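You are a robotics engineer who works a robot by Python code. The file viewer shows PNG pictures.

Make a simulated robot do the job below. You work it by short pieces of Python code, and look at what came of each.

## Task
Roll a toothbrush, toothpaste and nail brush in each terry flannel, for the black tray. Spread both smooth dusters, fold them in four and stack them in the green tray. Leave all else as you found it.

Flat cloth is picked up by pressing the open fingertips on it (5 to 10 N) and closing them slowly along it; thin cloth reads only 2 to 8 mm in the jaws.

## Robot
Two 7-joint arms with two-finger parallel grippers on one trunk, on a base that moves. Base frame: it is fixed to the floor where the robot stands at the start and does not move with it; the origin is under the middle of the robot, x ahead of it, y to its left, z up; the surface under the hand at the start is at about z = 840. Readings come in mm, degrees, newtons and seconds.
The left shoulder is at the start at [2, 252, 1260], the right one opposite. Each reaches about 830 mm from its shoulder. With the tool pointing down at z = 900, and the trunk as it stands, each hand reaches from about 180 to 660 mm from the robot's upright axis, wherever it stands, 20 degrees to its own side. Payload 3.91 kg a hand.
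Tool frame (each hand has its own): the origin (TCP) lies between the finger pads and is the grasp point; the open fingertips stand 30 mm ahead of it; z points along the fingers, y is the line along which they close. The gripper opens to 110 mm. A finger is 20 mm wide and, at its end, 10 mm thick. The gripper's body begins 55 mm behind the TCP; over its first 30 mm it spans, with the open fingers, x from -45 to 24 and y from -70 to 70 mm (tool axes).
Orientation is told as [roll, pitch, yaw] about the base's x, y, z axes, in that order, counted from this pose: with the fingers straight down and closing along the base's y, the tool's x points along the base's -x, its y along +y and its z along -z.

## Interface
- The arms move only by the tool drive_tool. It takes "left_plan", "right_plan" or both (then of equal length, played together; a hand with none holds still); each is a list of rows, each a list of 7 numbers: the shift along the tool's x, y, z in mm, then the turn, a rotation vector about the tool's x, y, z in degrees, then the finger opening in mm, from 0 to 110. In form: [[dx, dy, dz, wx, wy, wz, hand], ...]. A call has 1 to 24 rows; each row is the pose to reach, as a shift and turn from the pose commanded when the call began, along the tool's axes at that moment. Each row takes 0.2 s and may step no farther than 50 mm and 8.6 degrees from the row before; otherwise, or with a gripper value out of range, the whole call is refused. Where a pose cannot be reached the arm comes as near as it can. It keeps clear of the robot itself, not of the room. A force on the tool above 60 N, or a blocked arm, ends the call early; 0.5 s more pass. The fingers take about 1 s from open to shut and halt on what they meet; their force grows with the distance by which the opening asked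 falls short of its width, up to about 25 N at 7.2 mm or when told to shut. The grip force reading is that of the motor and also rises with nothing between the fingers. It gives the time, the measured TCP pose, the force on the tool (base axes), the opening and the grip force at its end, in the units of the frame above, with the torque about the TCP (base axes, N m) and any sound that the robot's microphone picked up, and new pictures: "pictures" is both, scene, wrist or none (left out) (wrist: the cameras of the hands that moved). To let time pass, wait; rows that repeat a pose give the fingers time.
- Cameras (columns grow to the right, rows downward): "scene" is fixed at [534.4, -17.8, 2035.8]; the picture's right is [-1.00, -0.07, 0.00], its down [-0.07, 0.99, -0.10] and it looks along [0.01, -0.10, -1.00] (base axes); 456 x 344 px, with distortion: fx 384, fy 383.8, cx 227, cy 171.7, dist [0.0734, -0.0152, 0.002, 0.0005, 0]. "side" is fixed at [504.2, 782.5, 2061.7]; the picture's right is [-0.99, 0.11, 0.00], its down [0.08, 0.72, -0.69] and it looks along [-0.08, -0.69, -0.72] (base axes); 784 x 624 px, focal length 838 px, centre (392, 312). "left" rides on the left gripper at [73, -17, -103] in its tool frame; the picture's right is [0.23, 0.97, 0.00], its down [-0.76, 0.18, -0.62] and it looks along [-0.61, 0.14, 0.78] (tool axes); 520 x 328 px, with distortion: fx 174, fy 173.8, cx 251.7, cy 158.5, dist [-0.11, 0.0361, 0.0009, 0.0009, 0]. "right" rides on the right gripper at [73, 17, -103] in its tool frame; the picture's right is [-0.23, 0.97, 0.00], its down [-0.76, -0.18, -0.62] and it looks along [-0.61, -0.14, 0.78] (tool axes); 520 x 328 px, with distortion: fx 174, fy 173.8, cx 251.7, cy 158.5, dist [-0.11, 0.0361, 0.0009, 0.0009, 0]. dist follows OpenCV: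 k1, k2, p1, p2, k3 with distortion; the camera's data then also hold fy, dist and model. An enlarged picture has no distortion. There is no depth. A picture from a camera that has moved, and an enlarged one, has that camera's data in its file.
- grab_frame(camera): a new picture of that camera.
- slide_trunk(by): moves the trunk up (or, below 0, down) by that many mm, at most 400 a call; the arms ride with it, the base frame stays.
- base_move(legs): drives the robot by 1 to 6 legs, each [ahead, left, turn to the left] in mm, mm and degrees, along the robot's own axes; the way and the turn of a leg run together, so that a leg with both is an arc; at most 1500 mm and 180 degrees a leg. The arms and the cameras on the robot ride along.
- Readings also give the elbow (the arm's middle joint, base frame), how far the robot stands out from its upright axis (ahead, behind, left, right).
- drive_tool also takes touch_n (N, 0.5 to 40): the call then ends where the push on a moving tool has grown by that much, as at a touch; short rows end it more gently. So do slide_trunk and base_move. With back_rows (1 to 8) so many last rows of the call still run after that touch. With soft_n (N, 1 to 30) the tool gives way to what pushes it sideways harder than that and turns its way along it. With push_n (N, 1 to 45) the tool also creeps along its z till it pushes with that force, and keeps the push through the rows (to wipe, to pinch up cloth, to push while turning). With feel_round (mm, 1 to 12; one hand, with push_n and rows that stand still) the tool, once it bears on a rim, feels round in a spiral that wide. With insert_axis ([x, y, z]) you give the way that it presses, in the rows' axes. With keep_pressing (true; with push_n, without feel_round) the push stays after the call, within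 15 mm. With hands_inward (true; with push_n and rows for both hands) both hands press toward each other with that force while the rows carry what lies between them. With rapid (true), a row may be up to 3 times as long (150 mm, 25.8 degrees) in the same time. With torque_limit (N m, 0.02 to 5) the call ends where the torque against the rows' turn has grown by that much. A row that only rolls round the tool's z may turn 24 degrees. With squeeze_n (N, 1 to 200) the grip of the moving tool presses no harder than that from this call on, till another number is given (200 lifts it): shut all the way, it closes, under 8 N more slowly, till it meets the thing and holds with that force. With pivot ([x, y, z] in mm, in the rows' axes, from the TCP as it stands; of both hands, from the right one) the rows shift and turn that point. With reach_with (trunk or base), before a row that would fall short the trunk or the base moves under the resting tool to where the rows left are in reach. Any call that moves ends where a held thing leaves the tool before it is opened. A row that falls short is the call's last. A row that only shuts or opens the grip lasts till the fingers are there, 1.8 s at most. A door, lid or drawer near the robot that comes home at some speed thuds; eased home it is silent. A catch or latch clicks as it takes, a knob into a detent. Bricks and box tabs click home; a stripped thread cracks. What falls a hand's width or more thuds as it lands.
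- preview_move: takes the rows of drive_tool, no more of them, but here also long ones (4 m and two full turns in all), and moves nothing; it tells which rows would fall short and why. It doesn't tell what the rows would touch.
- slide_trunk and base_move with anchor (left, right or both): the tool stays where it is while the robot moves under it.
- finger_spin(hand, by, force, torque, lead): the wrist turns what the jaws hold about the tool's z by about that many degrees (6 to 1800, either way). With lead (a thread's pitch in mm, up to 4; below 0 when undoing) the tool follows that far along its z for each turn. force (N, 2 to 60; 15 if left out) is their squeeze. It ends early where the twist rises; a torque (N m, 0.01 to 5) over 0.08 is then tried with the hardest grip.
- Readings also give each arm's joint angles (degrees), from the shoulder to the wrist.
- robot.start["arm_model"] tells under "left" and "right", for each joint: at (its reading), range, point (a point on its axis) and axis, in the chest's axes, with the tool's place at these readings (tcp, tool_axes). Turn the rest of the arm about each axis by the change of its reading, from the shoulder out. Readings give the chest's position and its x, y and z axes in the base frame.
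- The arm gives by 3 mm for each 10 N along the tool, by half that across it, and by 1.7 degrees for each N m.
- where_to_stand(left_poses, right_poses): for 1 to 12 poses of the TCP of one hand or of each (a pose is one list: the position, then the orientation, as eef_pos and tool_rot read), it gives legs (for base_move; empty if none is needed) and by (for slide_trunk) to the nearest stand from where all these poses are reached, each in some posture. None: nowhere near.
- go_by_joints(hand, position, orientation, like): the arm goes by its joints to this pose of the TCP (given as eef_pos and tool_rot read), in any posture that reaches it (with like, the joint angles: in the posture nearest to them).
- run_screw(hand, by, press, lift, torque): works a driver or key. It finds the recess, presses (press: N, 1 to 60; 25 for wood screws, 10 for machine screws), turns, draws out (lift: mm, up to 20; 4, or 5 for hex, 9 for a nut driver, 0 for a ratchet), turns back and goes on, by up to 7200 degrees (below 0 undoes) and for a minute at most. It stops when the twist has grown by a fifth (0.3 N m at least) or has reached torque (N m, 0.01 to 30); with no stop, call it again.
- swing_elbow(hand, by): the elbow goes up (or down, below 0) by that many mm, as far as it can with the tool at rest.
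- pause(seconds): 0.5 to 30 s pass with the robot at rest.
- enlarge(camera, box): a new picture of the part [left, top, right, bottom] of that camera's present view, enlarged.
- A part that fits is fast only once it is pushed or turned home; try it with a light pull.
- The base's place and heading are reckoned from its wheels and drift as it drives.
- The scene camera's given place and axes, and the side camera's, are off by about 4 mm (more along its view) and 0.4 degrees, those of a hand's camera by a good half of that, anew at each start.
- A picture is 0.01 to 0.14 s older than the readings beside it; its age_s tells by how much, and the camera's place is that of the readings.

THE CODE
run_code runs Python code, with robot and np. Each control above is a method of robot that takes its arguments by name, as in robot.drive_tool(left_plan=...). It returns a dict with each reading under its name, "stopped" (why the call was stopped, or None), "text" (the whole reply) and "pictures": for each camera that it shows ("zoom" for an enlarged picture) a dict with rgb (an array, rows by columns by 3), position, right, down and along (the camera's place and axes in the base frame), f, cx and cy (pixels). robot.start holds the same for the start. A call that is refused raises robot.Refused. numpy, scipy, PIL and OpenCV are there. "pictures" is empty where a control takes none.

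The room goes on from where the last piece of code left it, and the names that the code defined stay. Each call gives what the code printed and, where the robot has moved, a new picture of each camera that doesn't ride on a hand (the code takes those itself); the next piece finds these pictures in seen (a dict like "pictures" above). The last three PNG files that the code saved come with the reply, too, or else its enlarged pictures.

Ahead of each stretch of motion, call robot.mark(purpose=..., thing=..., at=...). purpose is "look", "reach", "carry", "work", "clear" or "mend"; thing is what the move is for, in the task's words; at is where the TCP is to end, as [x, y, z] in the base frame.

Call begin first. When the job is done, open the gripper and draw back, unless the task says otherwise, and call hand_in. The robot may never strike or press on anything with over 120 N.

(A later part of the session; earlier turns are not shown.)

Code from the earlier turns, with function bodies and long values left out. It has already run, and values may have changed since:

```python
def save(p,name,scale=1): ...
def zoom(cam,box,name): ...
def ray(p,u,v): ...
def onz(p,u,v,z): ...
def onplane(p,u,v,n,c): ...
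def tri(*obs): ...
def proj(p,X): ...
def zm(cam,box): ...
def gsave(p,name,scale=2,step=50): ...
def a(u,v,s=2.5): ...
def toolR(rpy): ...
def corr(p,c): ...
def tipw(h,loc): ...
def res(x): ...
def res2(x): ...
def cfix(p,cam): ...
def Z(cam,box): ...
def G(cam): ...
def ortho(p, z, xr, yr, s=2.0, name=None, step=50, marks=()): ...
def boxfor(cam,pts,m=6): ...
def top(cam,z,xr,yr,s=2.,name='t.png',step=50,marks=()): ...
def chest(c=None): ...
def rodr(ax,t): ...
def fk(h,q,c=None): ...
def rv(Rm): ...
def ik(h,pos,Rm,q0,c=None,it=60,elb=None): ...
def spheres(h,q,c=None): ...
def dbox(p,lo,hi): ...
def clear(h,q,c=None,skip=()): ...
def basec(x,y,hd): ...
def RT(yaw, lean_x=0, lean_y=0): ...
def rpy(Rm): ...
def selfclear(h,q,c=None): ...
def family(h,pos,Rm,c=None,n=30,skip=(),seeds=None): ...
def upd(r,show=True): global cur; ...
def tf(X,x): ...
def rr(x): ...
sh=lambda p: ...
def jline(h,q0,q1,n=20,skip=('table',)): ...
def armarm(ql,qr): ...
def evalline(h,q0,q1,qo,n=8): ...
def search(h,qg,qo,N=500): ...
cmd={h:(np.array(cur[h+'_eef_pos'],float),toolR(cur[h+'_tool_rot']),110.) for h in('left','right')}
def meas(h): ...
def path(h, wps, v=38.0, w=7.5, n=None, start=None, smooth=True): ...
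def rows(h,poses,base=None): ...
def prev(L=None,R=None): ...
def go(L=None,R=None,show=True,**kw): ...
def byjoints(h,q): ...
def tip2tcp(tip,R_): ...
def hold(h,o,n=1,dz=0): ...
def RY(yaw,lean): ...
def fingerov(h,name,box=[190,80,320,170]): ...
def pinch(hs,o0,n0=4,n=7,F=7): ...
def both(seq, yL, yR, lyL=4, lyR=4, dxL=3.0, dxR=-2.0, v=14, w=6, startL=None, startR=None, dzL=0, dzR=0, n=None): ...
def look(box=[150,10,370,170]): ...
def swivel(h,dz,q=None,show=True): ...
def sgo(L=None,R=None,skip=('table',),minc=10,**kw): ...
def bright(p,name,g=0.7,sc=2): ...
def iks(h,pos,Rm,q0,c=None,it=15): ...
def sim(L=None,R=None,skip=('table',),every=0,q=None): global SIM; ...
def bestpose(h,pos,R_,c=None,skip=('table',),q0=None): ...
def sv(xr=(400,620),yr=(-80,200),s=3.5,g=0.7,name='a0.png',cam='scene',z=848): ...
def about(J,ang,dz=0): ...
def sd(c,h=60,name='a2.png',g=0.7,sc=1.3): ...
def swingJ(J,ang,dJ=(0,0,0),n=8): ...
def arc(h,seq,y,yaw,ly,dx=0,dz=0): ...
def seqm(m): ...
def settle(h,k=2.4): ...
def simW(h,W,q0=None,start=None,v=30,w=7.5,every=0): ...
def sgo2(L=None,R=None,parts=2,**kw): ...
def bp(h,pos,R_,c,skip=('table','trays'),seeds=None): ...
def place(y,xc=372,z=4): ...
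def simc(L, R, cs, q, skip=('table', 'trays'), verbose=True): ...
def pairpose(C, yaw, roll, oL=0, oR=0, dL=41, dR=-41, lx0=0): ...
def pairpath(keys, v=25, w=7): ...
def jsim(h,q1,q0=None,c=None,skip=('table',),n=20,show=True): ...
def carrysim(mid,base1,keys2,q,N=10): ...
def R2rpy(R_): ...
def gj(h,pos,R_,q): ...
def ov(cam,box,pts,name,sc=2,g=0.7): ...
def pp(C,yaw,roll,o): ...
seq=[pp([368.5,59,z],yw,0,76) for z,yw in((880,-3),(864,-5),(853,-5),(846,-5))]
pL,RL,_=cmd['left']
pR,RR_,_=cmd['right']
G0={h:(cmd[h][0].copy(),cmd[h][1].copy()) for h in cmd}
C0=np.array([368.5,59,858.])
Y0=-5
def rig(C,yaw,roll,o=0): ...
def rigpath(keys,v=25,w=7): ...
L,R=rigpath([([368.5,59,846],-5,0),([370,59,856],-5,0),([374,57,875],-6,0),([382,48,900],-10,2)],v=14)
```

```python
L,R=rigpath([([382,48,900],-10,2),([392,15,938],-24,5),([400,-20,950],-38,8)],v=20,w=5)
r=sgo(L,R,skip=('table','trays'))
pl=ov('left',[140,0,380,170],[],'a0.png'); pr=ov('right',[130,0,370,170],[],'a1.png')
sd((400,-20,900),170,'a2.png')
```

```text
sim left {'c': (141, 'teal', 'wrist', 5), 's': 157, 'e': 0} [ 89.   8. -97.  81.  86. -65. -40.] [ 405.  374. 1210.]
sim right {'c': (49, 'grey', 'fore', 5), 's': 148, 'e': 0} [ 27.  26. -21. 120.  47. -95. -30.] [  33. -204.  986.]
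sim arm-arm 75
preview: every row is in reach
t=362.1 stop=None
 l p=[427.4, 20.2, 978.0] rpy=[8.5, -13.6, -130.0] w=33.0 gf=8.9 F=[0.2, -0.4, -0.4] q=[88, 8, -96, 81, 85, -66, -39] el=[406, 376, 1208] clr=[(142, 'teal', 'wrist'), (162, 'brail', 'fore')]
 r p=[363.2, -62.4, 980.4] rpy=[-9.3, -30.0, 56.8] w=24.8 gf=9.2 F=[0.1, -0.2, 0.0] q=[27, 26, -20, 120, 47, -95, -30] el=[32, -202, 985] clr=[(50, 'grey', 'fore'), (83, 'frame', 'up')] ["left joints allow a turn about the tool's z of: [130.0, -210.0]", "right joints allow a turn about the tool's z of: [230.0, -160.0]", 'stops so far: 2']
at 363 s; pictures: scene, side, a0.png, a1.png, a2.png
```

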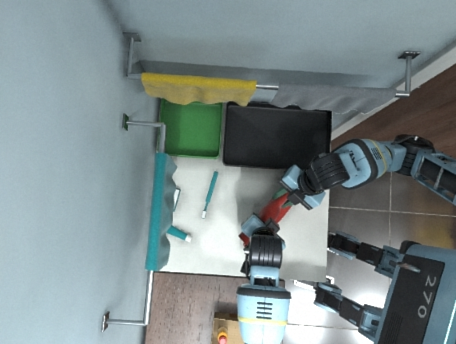

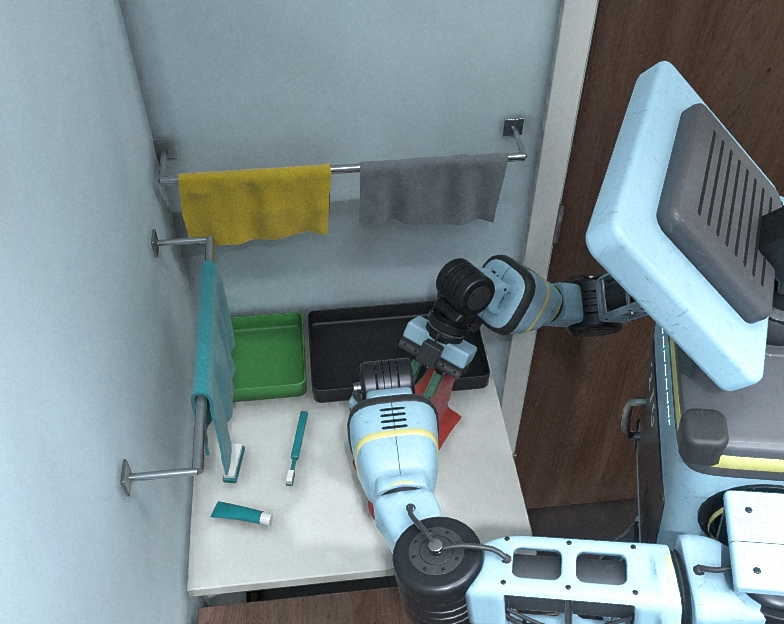

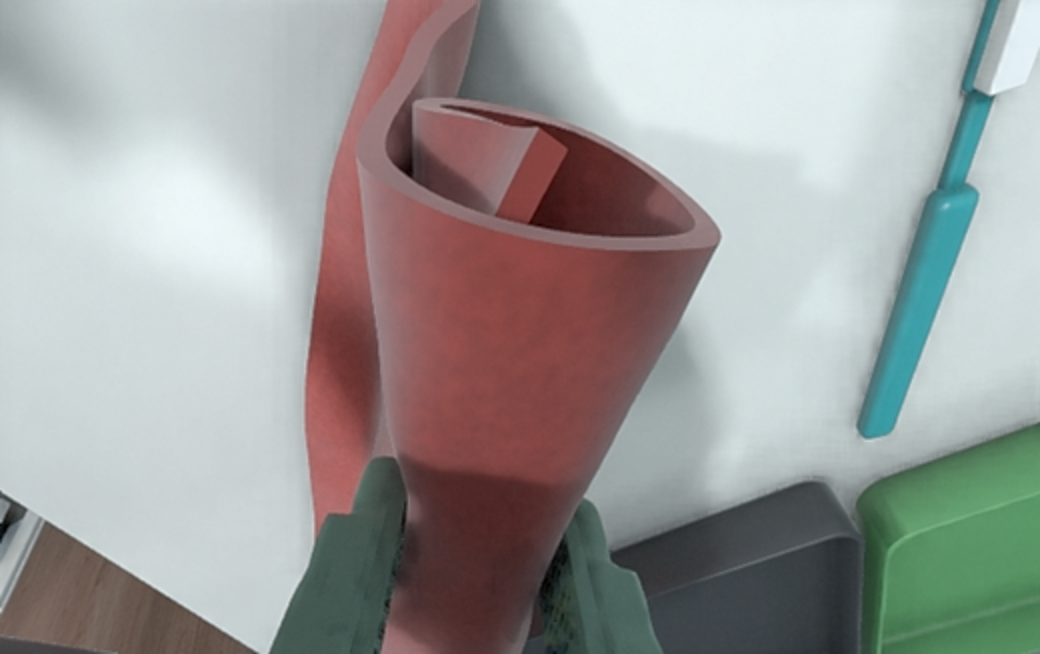

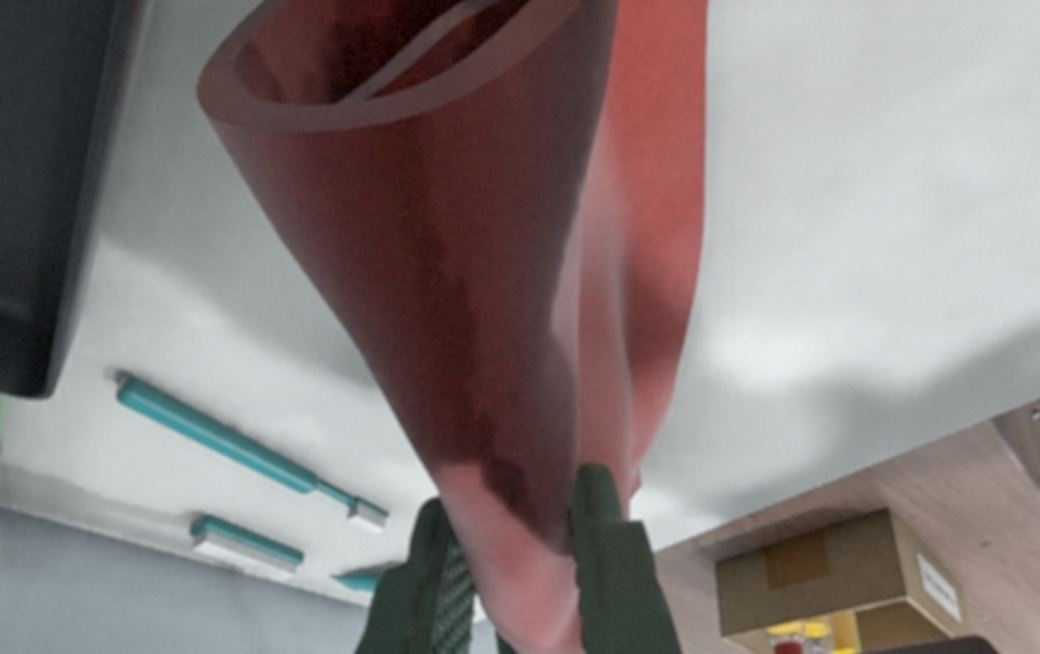

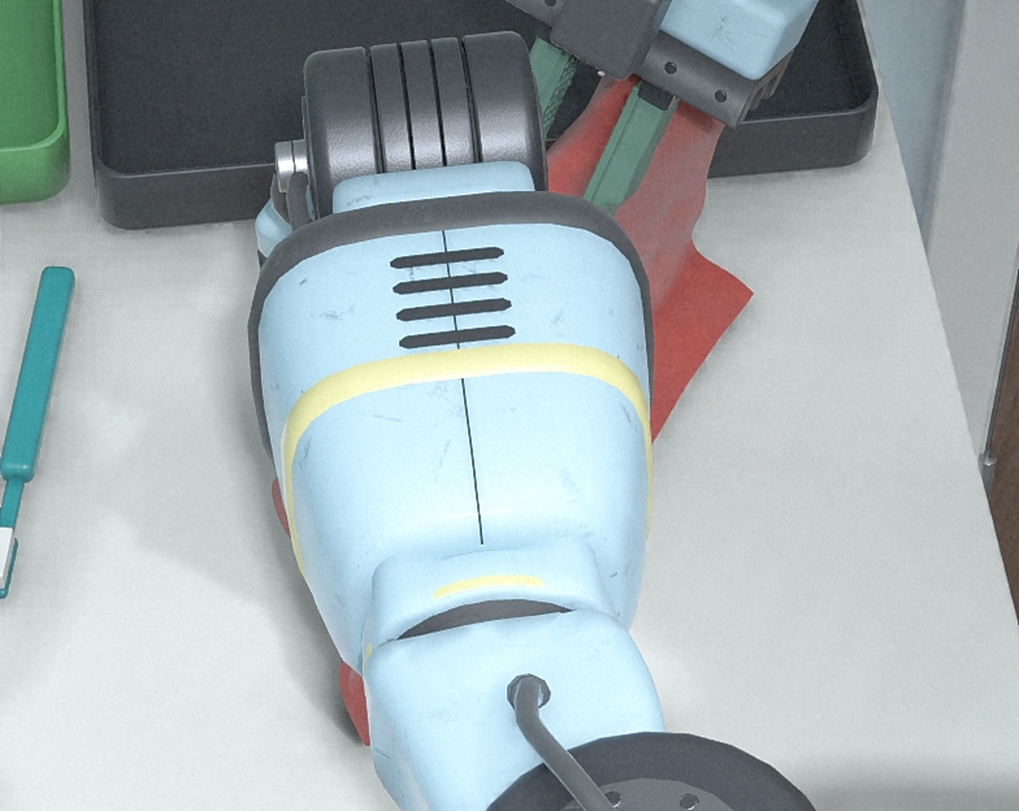

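```python
p1=ov('scene',[215,160,335,270],[],'a0.png',sc=2.2)
p2=ov('left',[100,0,330,130],[],'a1.png')
p3=ov('right',[170,0,400,130],[],'a2.png')
```

```text
at 363 s; pictures: a0.png, a1.png, a2.png
```

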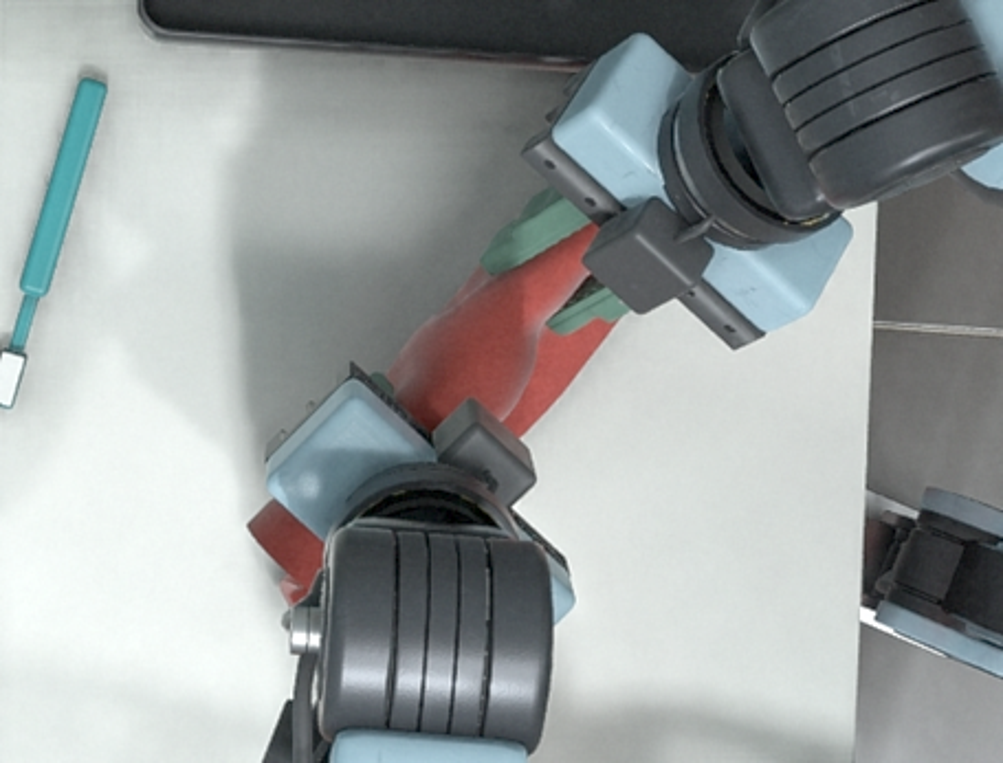

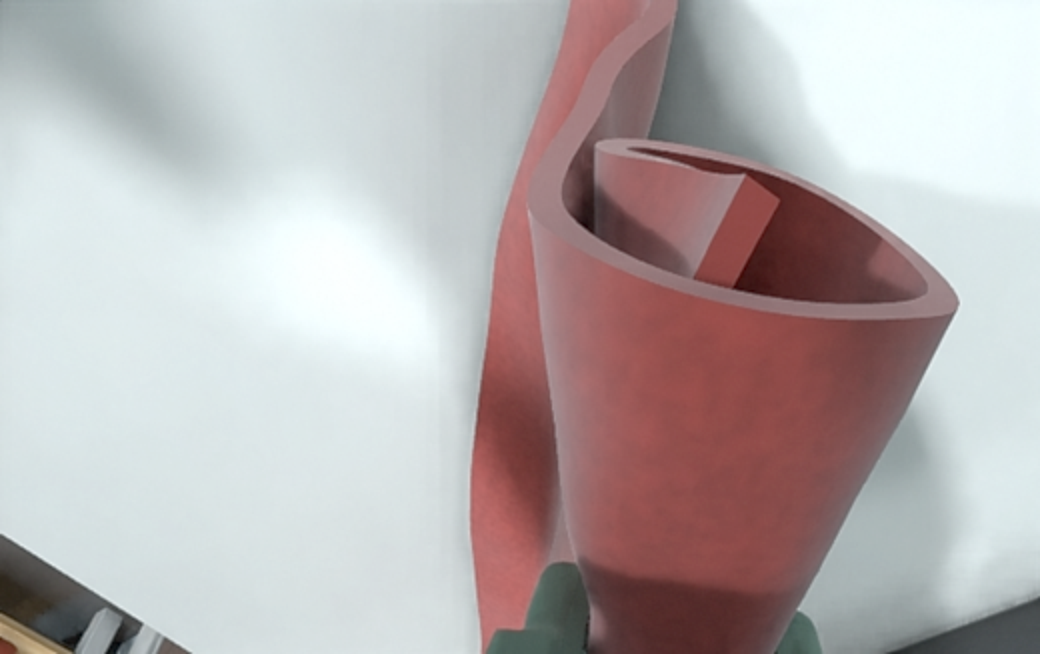

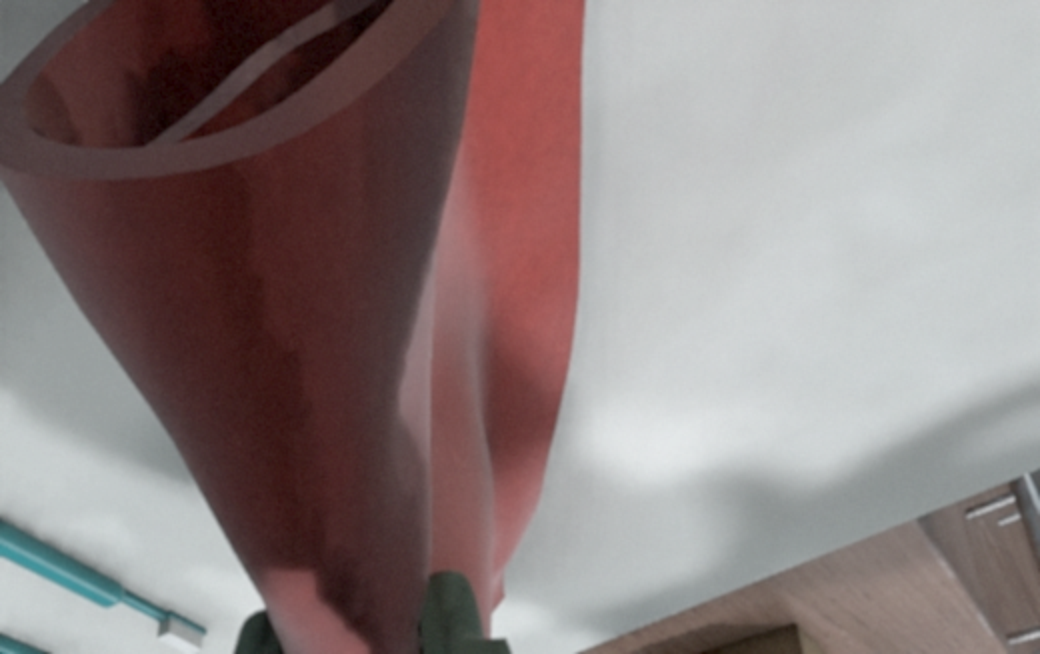

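```python
def loc(P,C=(400,-20),yaw=-38):
    v=rodr([0,0,1],np.radians(-yaw))@(np.array(P)-[C[0],C[1],0]); return v.round(0)
for uv in((612,325),(570,385),(525,437)): print('scene hem',loc(onz(p1,*a(*uv,2.2),842)))
for uv in((570,0),(530,130),(495,260),(472,480),(478,620)): print('left hem',loc(onz(p2,*a(*uv,2),842)))
for uv in((585,0),(580,280),(555,440),(530,530)): print('right hem',loc(onz(p3,*a(*uv,2),842)))
ps=sd((370,-60,880),110,'a2.png')
print(type(ps))
```

```text
scene hem [-46. -65. 842.]
scene hem [-49. -32. 842.]
scene hem [-49.  -2. 842.]
left hem [-28. 114. 842.]
left hem [-35.  91. 842.]
left hem [-43.  63. 842.]
left hem [-49.  -3. 842.]
left hem [-48. -66. 842.]
right hem [-48. -83. 842.]
right hem [-51. -24. 842.]
right hem [-47.  34. 842.]
right hem [-39.  83. 842.]
<class 'dict'>
at 363 s; pictures: a2.png
```

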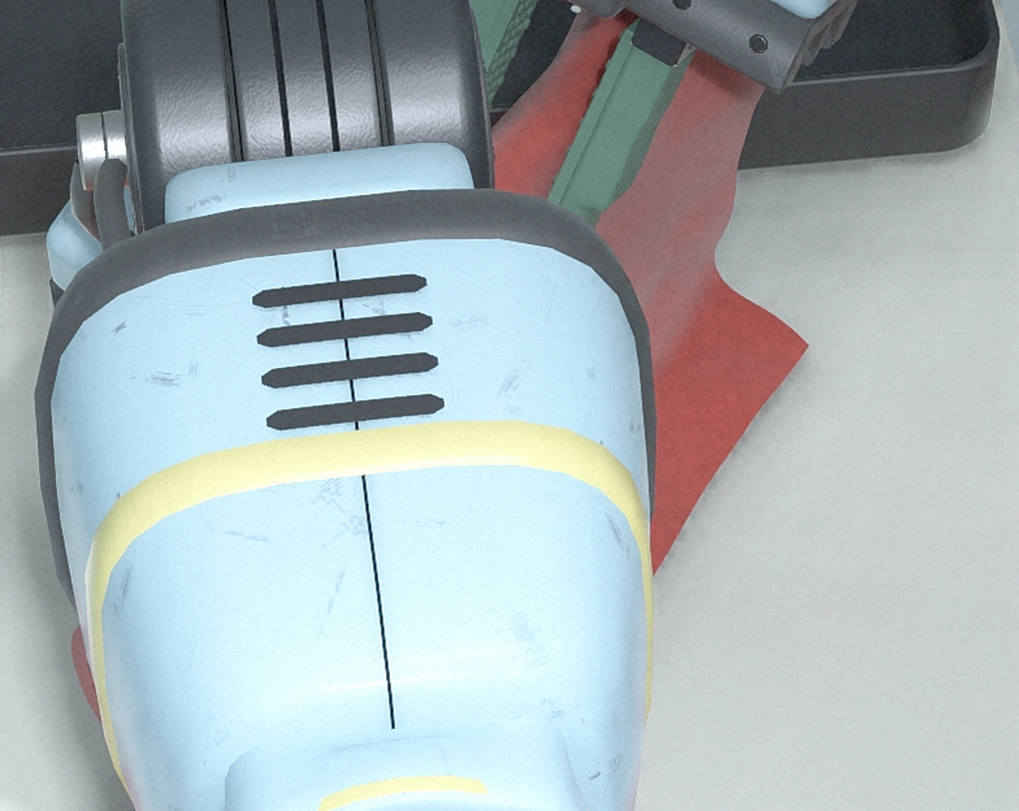

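```python
psi=-30; nf=np.array([np.cos(np.radians(psi)),np.sin(np.radians(psi)),0]); Cf=np.array([368,46,0.])
def K(s,z,roll): return (Cf+nf*s+[0,0,z],psi,roll)
keys=[([400,-20,950],-38,8),([440,-10,978],-33,10),K(118,985,12),K(108,968,12),K(88,945,11),K(50,905,8),K(20,872,4),K(5,855,1),K(0,848,0)]
L,R=rigpath(keys,v=22,w=5); print(len(L))
q=sim(L,R,skip=('table',))
def pin(s,z,dl,dr,lnl,lnr,roll=0,o=34):
    Rz=rodr([0,0,1],np.radians(psi))@rodr([0,1,0],np.radians(-roll)); ax=rodr([0,0,1],np.radians(psi))@[0,1,0]; out=[]
    for d,R_,ln in((dl,RY(-90,lnl),lnl),(dr,RY(90,lnr),lnr)):
        R2=Rz@R_; out.append((tip2tcp(Cf+nf*s+ax*d+[0,0,z+9*abs(np.sin(np.radians(ln)))],R2),R2,o))
    return out
for lnr in(-15,-22):
    l,r_=pin(75,843,50,-80,-12,lnr)
    L2=path('left',[l],start=L[-1]); R2=path('right',[r_],start=R[-1],n=len(L2))
    q2=sim(L2,R2,q=dict(q))
    l2,r2=pin(-15,875,50,-80,-12,lnr,roll=-25)
    L3=path('left',[l2],start=l); R3=path('right',[r2],start=r_,n=len(L3))
    sim(L3,R3,q=dict(q2))
```

```text
17
sim left {'c': (95, 'teal', 'wrist', 4), 's': 159, 'e': 0.2} [  79.   15. -102.   87.   80.  -61.  -30.] [ 400.  420. 1155.]
sim right {'c': (38, 'grey', 'fore', 4), 's': 136, 'e': 0.3} [ 20.  22. -28. 111.  47. -87. -38.] [   7. -171.  962.]
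sim arm-arm 75
sim left {'c': (96, 'teal', 'wrist', 1), 's': 150, 'e': 0} [ 79.   7. -99.  65.  87. -64. -45.] [ 391.  371. 1156.]
sim right {'c': (54, 'trays', 'hand', 0), 's': 141, 'e': 0} [ 34.  22. -32.  96.  43. -96. -40.] [  73. -187.  992.]
sim arm-arm 84
sim left {'c': (95, 'teal', 'wrist', 0), 's': 150, 'e': 0} [ 79.   7. -97.  67. 104. -84. -44.] [ 392.  374. 1157.]
sim right {'c': (46, 'frame', 'up', 3), 's': 144, 'e': 0} [  42.   31.  -46.   98.   76. -100.  -23.] [  84. -234. 1031.]
sim arm-arm 93
sim left {'c': (96, 'teal', 'wrist', 1), 's': 150, 'e': 0} [ 79.   7. -99.  65.  87. -64. -45.] [ 391.  371. 1156.]
sim right {'c': (45, 'trays', 'hand', 0), 's': 142, 'e': 0} [ 30.  24. -28.  97.  48. -91. -43.] [  56. -191.  987.]
sim arm-arm 91
sim left {'c': (95, 'teal', 'wrist', 0), 's': 150, 'e': 0} [ 79.   7. -97.  67. 104. -84. -44.] [ 392.  374. 1157.]
sim right {'c': (55, 'trays', 'hand', 0), 's': 145, 'e': 0} [  34.   29.  -35.  100.   73. -100.  -27.] [  59. -220. 1006.]
sim arm-arm 106
at 363 s; pictures: none, as the robot has not moved
```

```python
L,R=rigpath(keys[:3],v=22,w=5)
robot.mark(purpose='work',thing='red flannel roll',at=[float(v) for v in Cf+[0,0,878]])
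r=sgo(L,R,skip=('table',))
p1=ov('scene',[195,160,315,270],[],'a0.png',sc=2.2)
p2=ov('left',[100,0,330,130],[],'a1.png')
ps=sd((460,-20,900),160,'a2.png')
```

```text
sim left {'c': (95, 'teal', 'wrist', 4), 's': 159, 'e': 0.2} [ 91.  10. -94.  76.  85. -66. -39.] [ 410.  388. 1226.]
sim right {'c': (38, 'grey', 'fore', 4), 's': 154, 'e': 0} [ 41.  21. -25. 106.  50. -95. -40.] [ 107. -196. 1016.]
sim arm-arm 76
preview: every row is in reach
t=364.0 stop=None
 l p=[491.8, 31.3, 1013.0] rpy=[12.3, -13.7, -123.1] w=32.8 gf=8.9 F=[-0.1, -0.2, -0.3] q=[92, 10, -94, 76, 86, -66, -39] el=[411, 389, 1228] clr=[(95, 'teal', 'wrist'), (113, 'brail', 'wrist')]
 r p=[438.5, -59.3, 1014.9] rpy=[-13.8, -29.3, 67.0] w=24.8 gf=9.4 F=[-0.1, 0.3, -0.3] q=[41, 22, -25, 106, 50, -95, -40] el=[107, -197, 1017] clr=[(37, 'grey', 'fore'), (83, 'frame', 'up')] ["left joints allow a turn about the tool's z of: [130.0, -210.0]", "right joints allow a turn about the tool's z of: [160.0, -150.0]", 'stops so far: 2']
at 365 s; pictures: scene, side, a0.png, a1.png, a2.png
```

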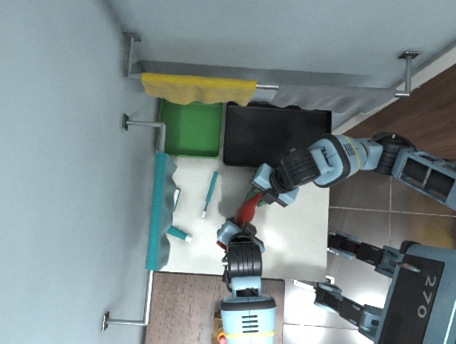

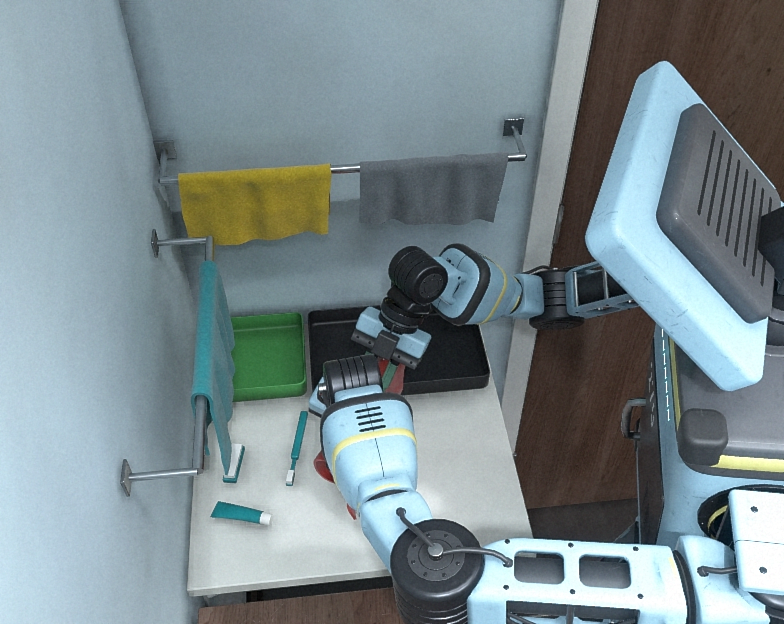

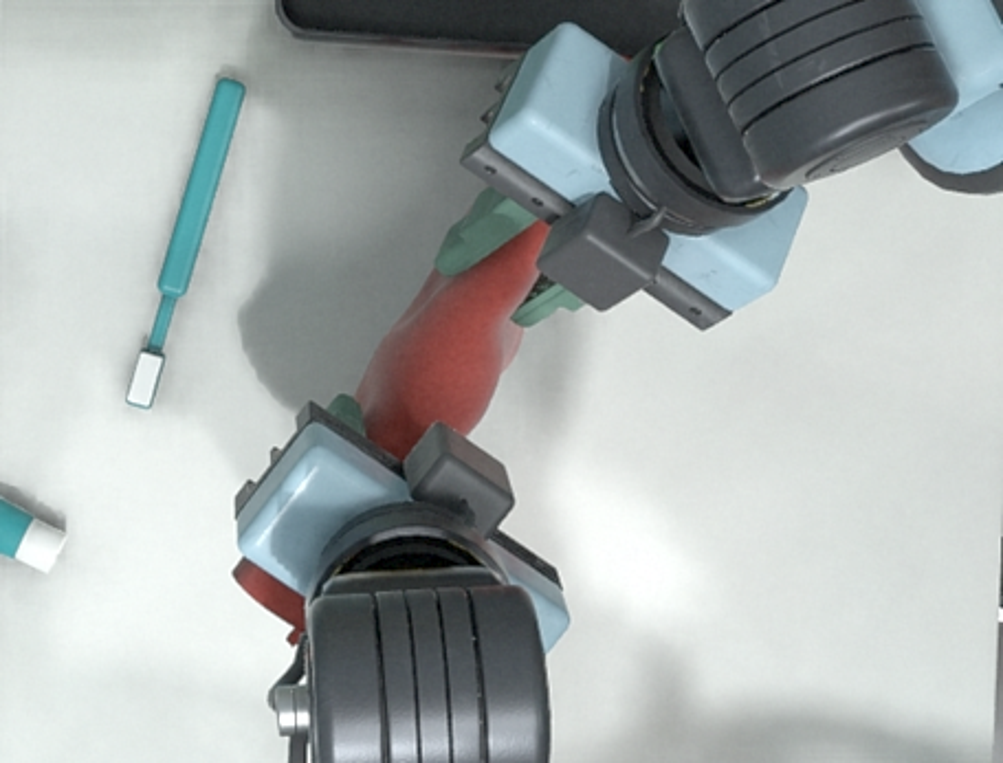

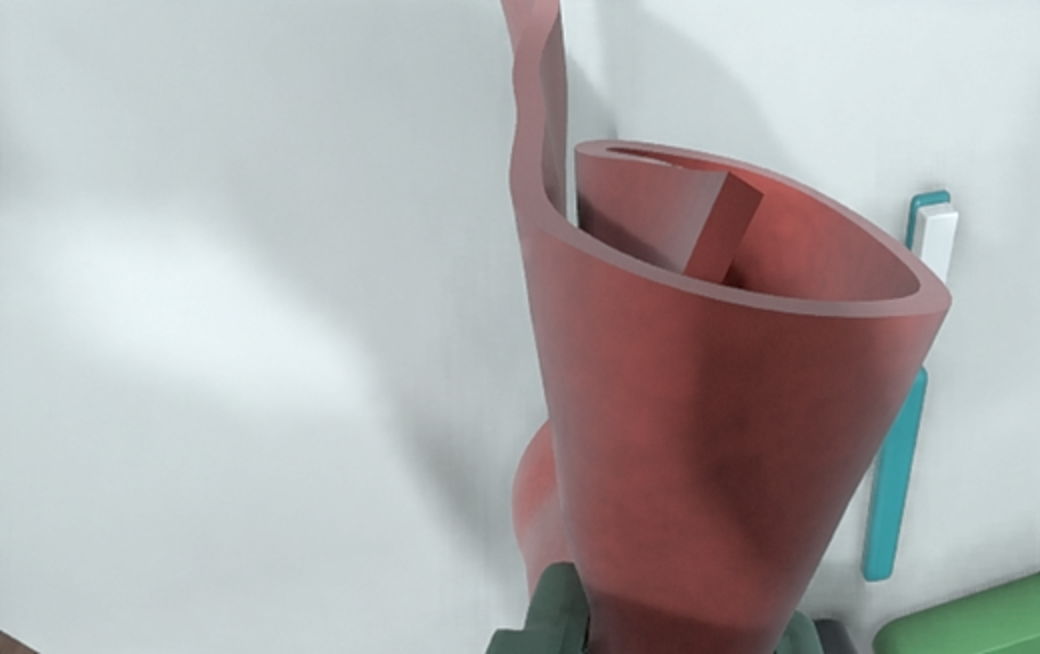

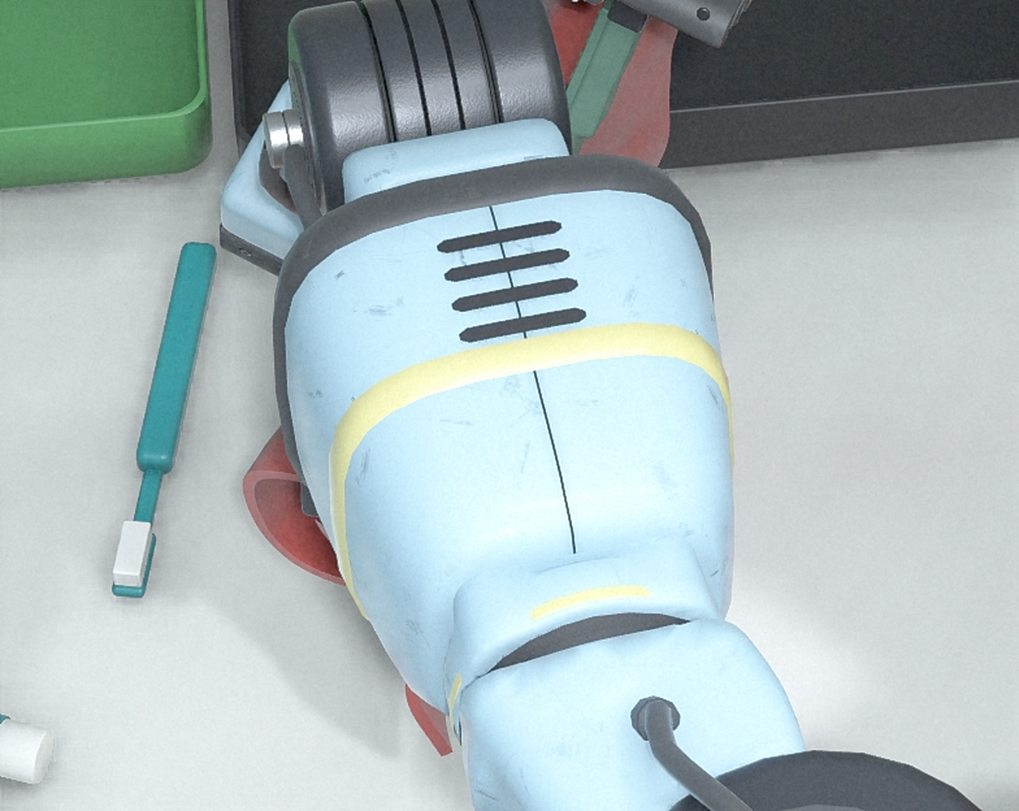

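```python
keys2=[K(118,985,12),K(106,966,13),K(76,946,12),K(42,915,8),K(16,882,4),K(4,860,1),K(0,848,0)]
L,R=rigpath(keys2,v=19,w=5); print(len(L))
r=sgo(L,R,skip=('table',))
sv((240,520),(-140,190),2.8,name='a0.png')
p2=ov('left',[130,0,400,170],[],'a1.png')
p3=ov('right',[100,0,370,170],[],'a2.png')
```

```text
13
sim left {'c': (102, 'teal', 'wrist', 0), 's': 162, 'e': 0.2} [  80.   15. -103.   88.   81.  -61.  -30.] [ 401.  420. 1157.]
sim right {'c': (42, 'grey', 'fore', 0), 's': 138, 'e': 0.3} [ 20.  23. -29. 111.  47. -86. -37.] [   7. -173.  962.]
sim arm-arm 75
preview: every row is in reach
t=369.3 stop=None
 l p=[393.7, 87.1, 885.0] rpy=[1.5, -14.5, -120.3] w=33.2 gf=10.4 F=[6.1, -3.4, 17.4] q=[80, 16, -103, 88, 81, -60, -30] el=[401, 422, 1165] clr=[(109, 'box', 'hand'), (151, 'counter', 'hand')]
 r p=[339.8, -0.5, 889.4] rpy=[-1.5, -31.4, 61.1] w=25.0 gf=9.8 F=[-0.9, 1.9, 28.9] q=[20, 23, -28, 112, 47, -86, -38] el=[7, -173, 964] clr=[(63, 'trays', 'hand'), (119, 'grey', 'fore')] ["left joints allow a turn about the tool's z of: [140.0, -230.0]", "right joints allow a turn about the tool's z of: [110.0, -150.0]", 'stops so far: 2']
at 371 s; pictures: scene, side, a0.png, a1.png, a2.png
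```

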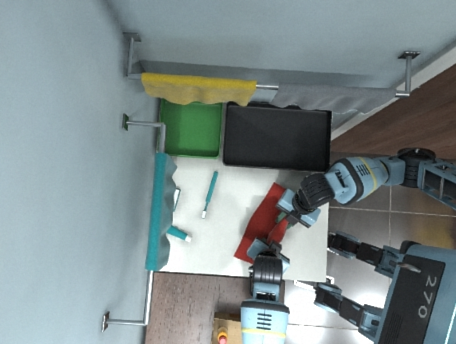

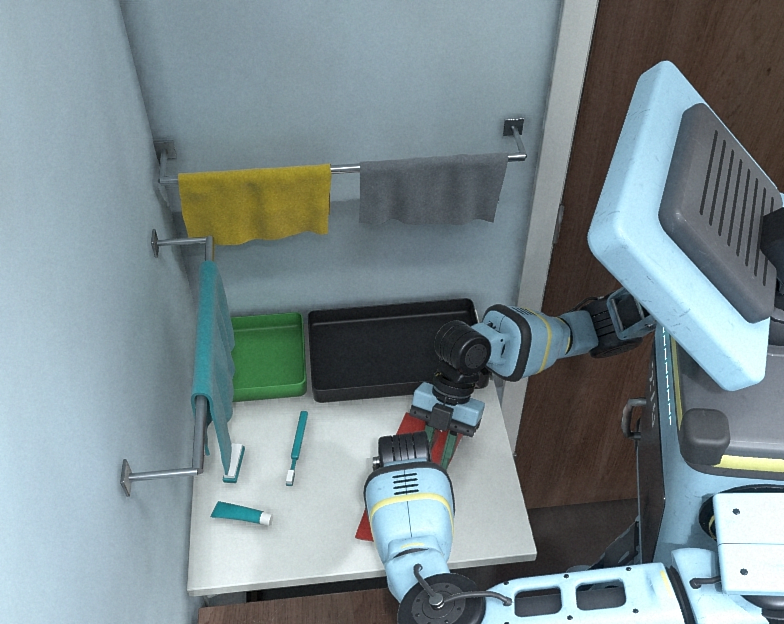

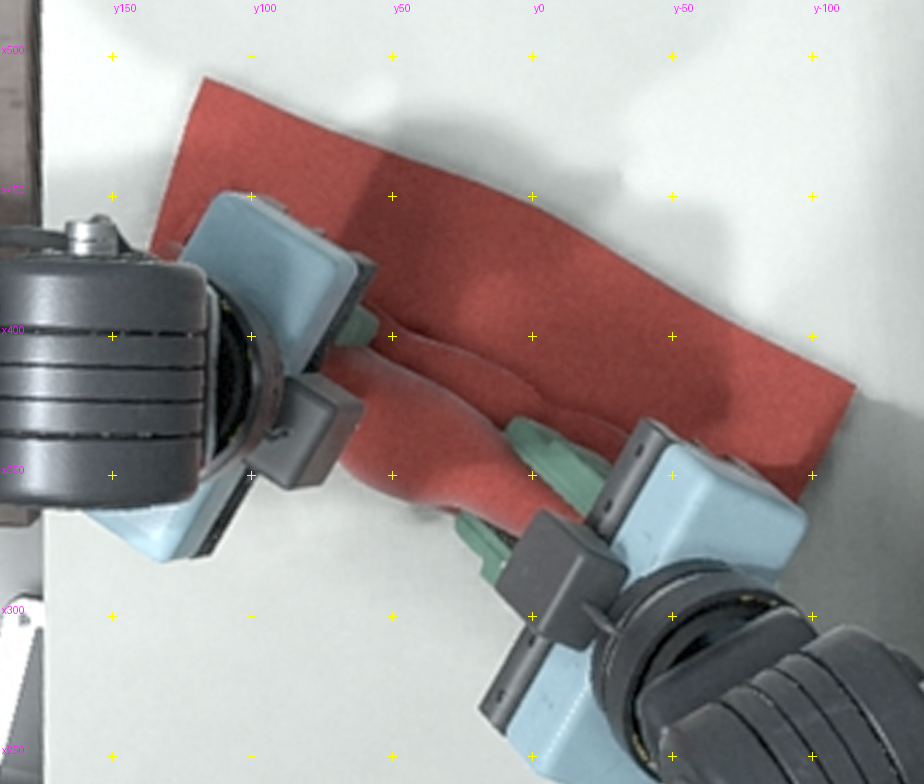

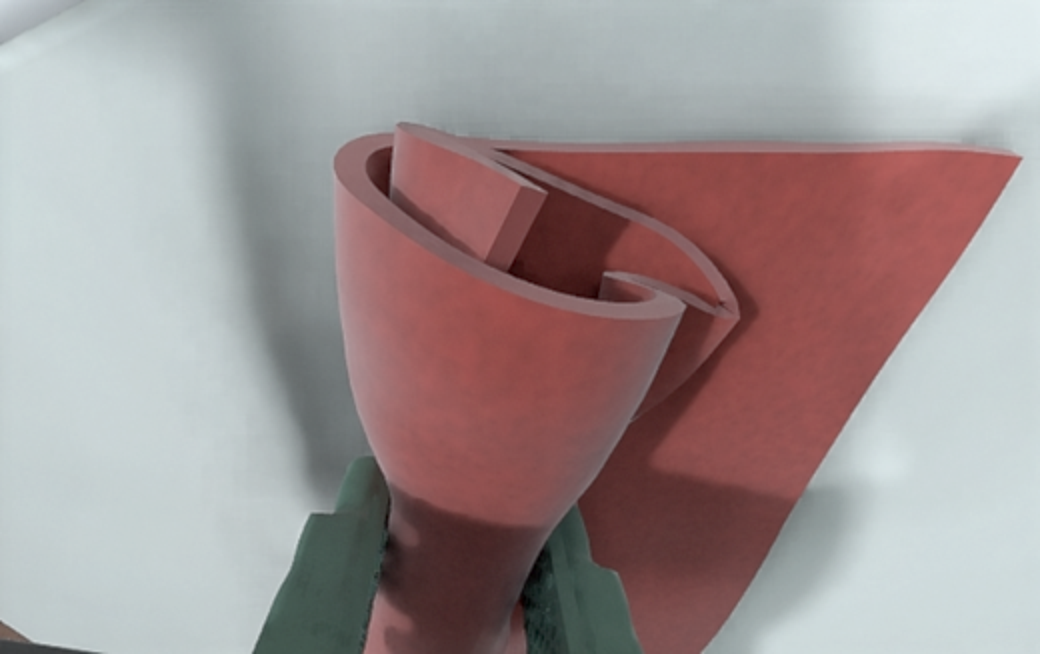

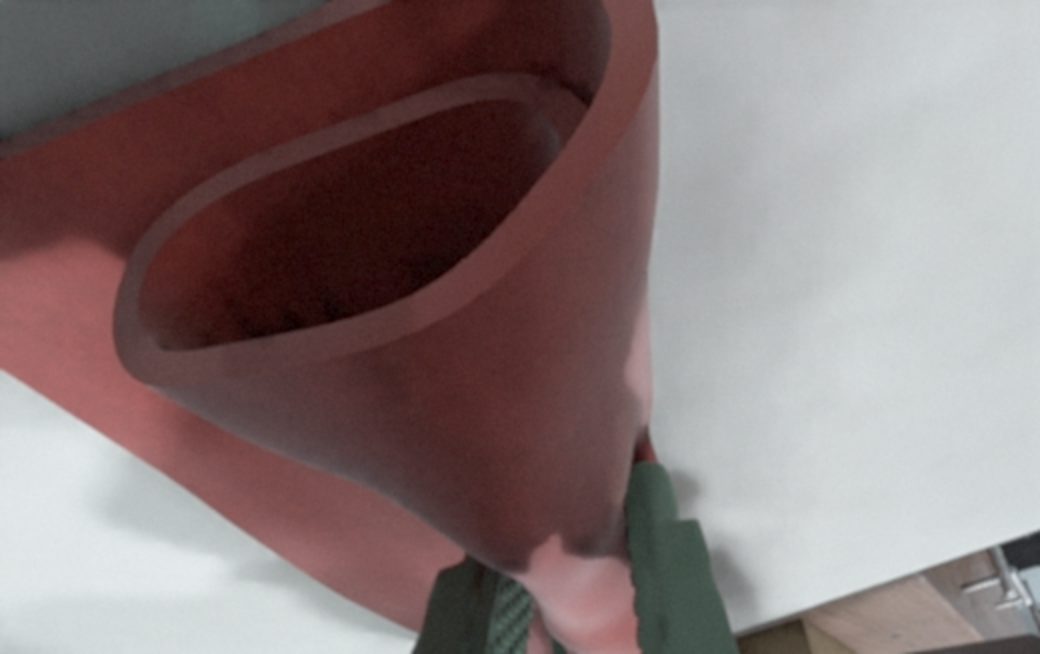

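```python
axv=rodr([0,0,1],np.radians(psi))@[0,1,0]
def pin1(h,s,d,z,ln,roll=0,o=30):
    R2=rodr([0,0,1],np.radians(psi))@rodr([0,1,0],np.radians(-roll))@RY(-90 if h=='left' else 90,ln)
    return (tip2tcp(Cf+nf*s+axv*d+[0,0,z+9*abs(np.sin(np.radians(ln)))],R2),R2,o)
pL,RL,_=cmd['left']; pR,RR_,_=cmd['right']
L=[(pL+[0,0,9],RL,0),(pL+[0,0,11],RL,44),(pL+[0,0,14],RL,50),(pL+[0,0,36],RL,50)]
R=[(pR+[0,0,13],RR_,0),(pR+[0,0,14],RR_,38),(pR+[0,0,17],RR_,44),(pR+[0,0,38],RR_,44)]
L+=path('left',[pin1('left',30,50,897,-13,0,40),pin1('left',64,58,872,-12)],start=L[-1],n=4)
R+=path('right',[pin1('right',30,-58,897,-26,0,38),pin1('right',71,-70,872,-20)],start=R[-1],n=4)
robot.mark(purpose='reach',thing='red flannel hem',at=[float(v) for v in L[-1][0]])
r=sgo(L,R,skip=('table',))
sv((240,520),(-140,190),2.8,name='a0.png')
def LP(s,d,z=843): return Cf+nf*s+axv*d+[0,0,z]
p2=ov('left',[150,20,370,160],[(LP(s,d),str(s) if d==58 else '') for s in(30,50,70,90) for d in(38,58,78)],'a1.png')
p3=ov('right',[140,20,360,160],[(LP(s,d),str(s) if d==-70 else '') for s in(30,50,70,90) for d in(-50,-70,-90)],'a2.png')
```

```text
sim left {'c': (102, 'teal', 'wrist', 7), 's': 159, 'e': 0.1} [  82.   10. -100.   72.   89.  -65.  -42.] [ 397.  389. 1176.]
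sim right {'c': (73, 'trays', 'hand', 0), 's': 139, 'e': 0} [ 34.  23. -30.  99.  48. -96. -39.] [  70. -189.  995.]
sim arm-arm 76
preview: every row is in reach
t=373.8 stop=None
 l p=[451.5, 69.0, 901.0] rpy=[-2.3, -11.6, -119.7] w=31.5 gf=2.7 F=[-4.2, 0.4, 17.8] q=[82, 9, -100, 71, 90, -67, -43] el=[399, 384, 1174] clr=[(100, 'teal', 'wrist'), (143, 'box', 'hand')]
 r p=[389.4, -61.3, 891.3] rpy=[1.4, -18.9, 59.1] w=30.0 gf=0.1 F=[-0.2, 0.4, 0.2] q=[34, 22, -30, 98, 47, -96, -39] el=[73, -188, 992] clr=[(70, 'trays', 'hand'), (83, 'grey', 'fore')] ["left joints allow a turn about the tool's z of: [130.0, -210.0]", "right joints allow a turn about the tool's z of: [160.0, -140.0]", 'stops so far: 2']
at 374 s; pictures: scene, side, a0.png, a1.png, a2.png
```

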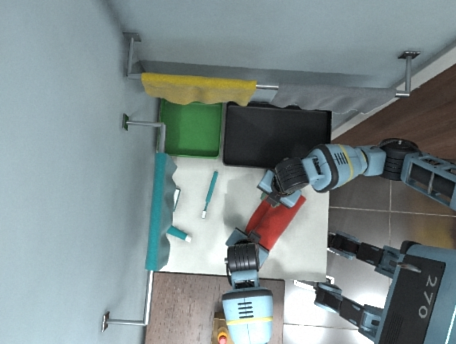

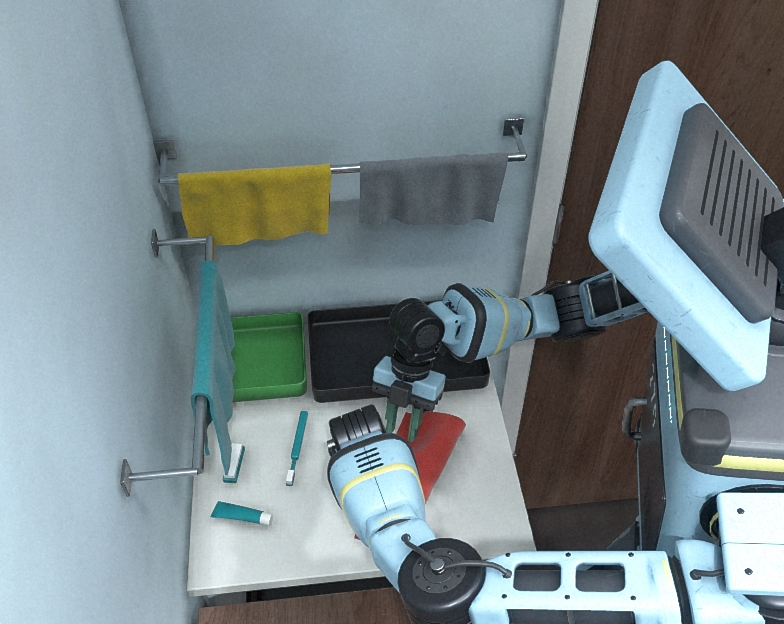

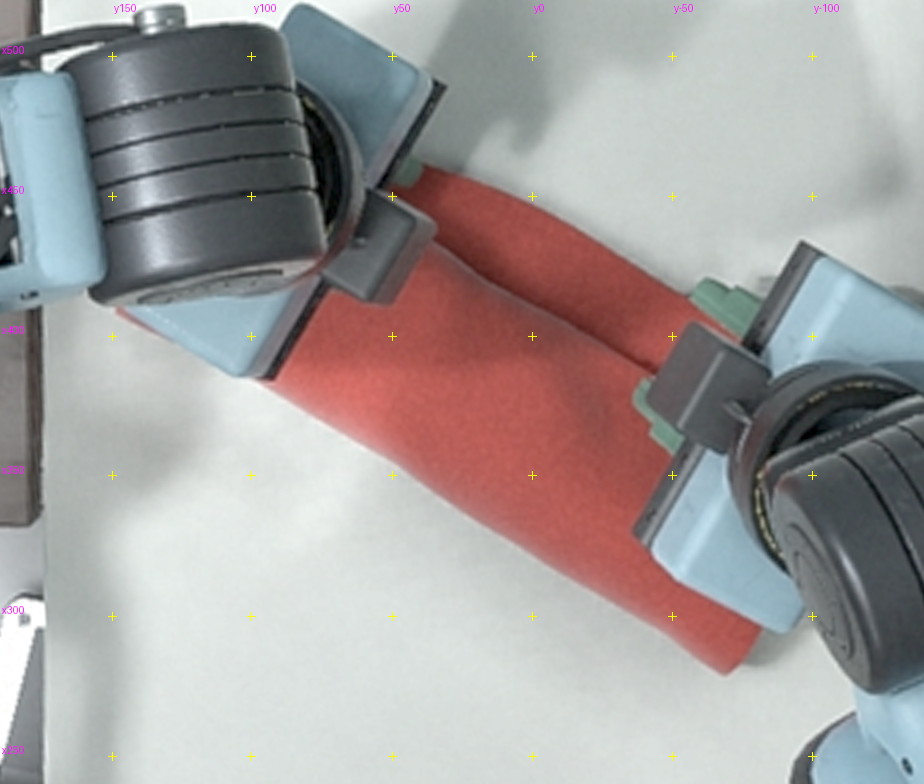

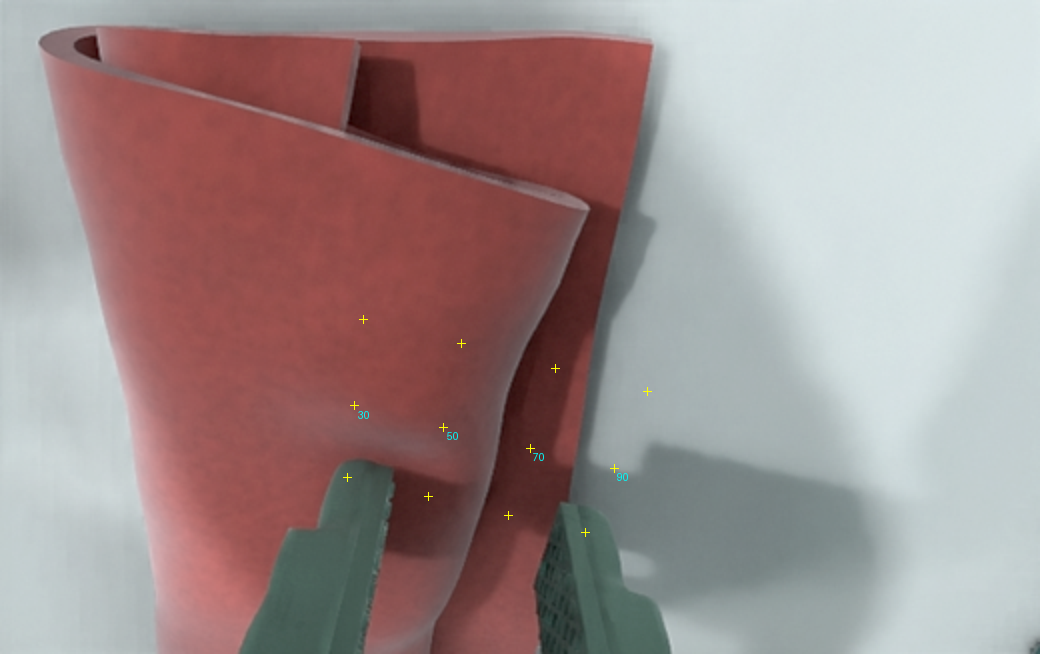

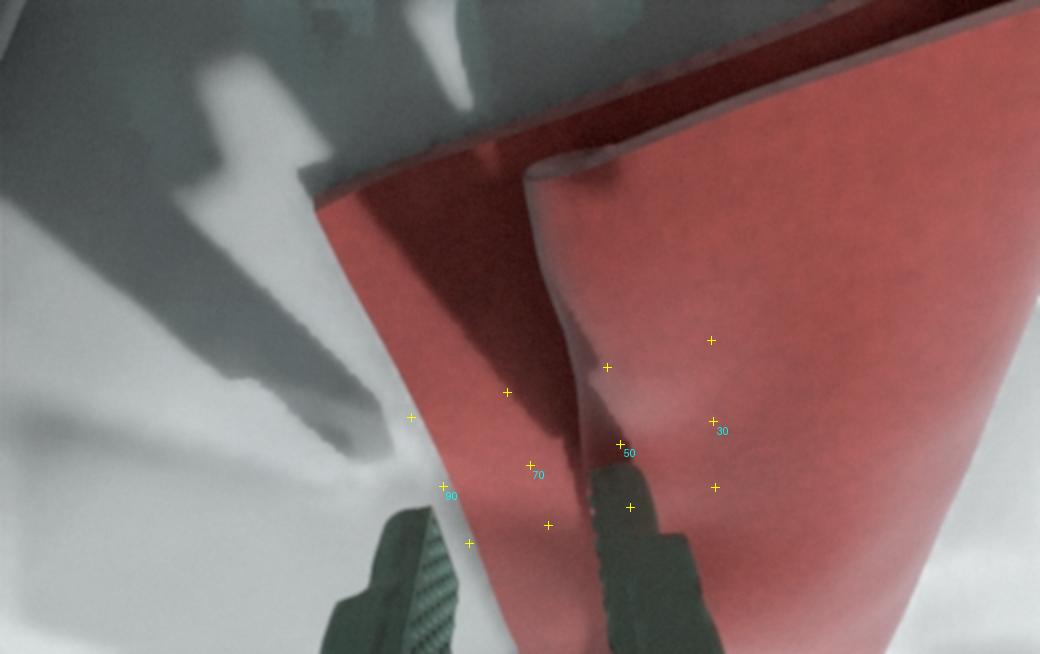

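```python
cmd['left']=(cmd['left'][0],cmd['left'][1],30.)
print(cmd['left'][0],meas('left')[0])
if np.linalg.norm(cmd['left'][0]-meas('left')[0])<0.1: settle('left')
L=path('left',[pin1('left',60,55,893,-13,0,40),pin1('left',38,46,895,-14,0,62)],n=3)
R=path('right',[pin1('right',62,-62,893,-24,0,40),pin1('right',34,-38,895,-28,0,62)],n=3)
robot.mark(purpose='mend',thing='red flannel roll',at=[float(v) for v in L[-1][0]])
r=sgo(L,R,skip=('table',))
sv((240,520),(-140,190),2.8,name='a0.png')
p2=ov('left',[150,0,370,140],[(LP(s,d,858),str(s) if d==46 else '') for s in(-10,10,30,50,70) for d in(16,46,76)],'a1.png')
p3=ov('right',[140,0,360,140],[(LP(s,d,858),str(s) if d==-38 else '') for s in(-10,10,30,50,70) for d in(-8,-38,-68)],'a2.png')
```

```text
[455.5443012   69.6311776  903.21563324] [451.5  69.  901. ]
sim left {'c': (104, 'teal', 'wrist', 0), 's': 164, 'e': 0} [ 84.  14. -99.  82.  88. -65. -36.] [ 405.  409. 1186.]
sim right {'c': (75, 'grey', 'fore', 0), 's': 137, 'e': 0} [ 29.  21. -28. 109.  49. -94. -35.] [  53. -176.  979.]
sim arm-arm 74
preview: every row is in reach
t=375.7 stop=None
 l p=[426.3, 73.5, 916.8] rpy=[-1.4, -13.4, -119.8] w=62.5 gf=0.2 F=[0.4, -0.1, 0.1] q=[83, 13, -99, 81, 88, -66, -36] el=[405, 404, 1179] clr=[(125, 'teal', 'wrist'), (144, 'box', 'hand')]
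 r p=[371.2, -16.5, 925.2] rpy=[-0.1, -27.9, 60.0] w=61.8 gf=0.1 F=[-0.1, -0.5, -0.1] q=[28, 21, -27, 109, 49, -94, -35] el=[53, -176, 977] clr=[(92, 'grey', 'fore'), (93, 'trays', 'fore')] ["left joints allow a turn about the tool's z of: [130.0, -210.0]", "right joints allow a turn about the tool's z of: [130.0, -150.0]", 'stops so far: 2']
at 376 s; pictures: scene, side, a0.png, a1.png, a2.png
```

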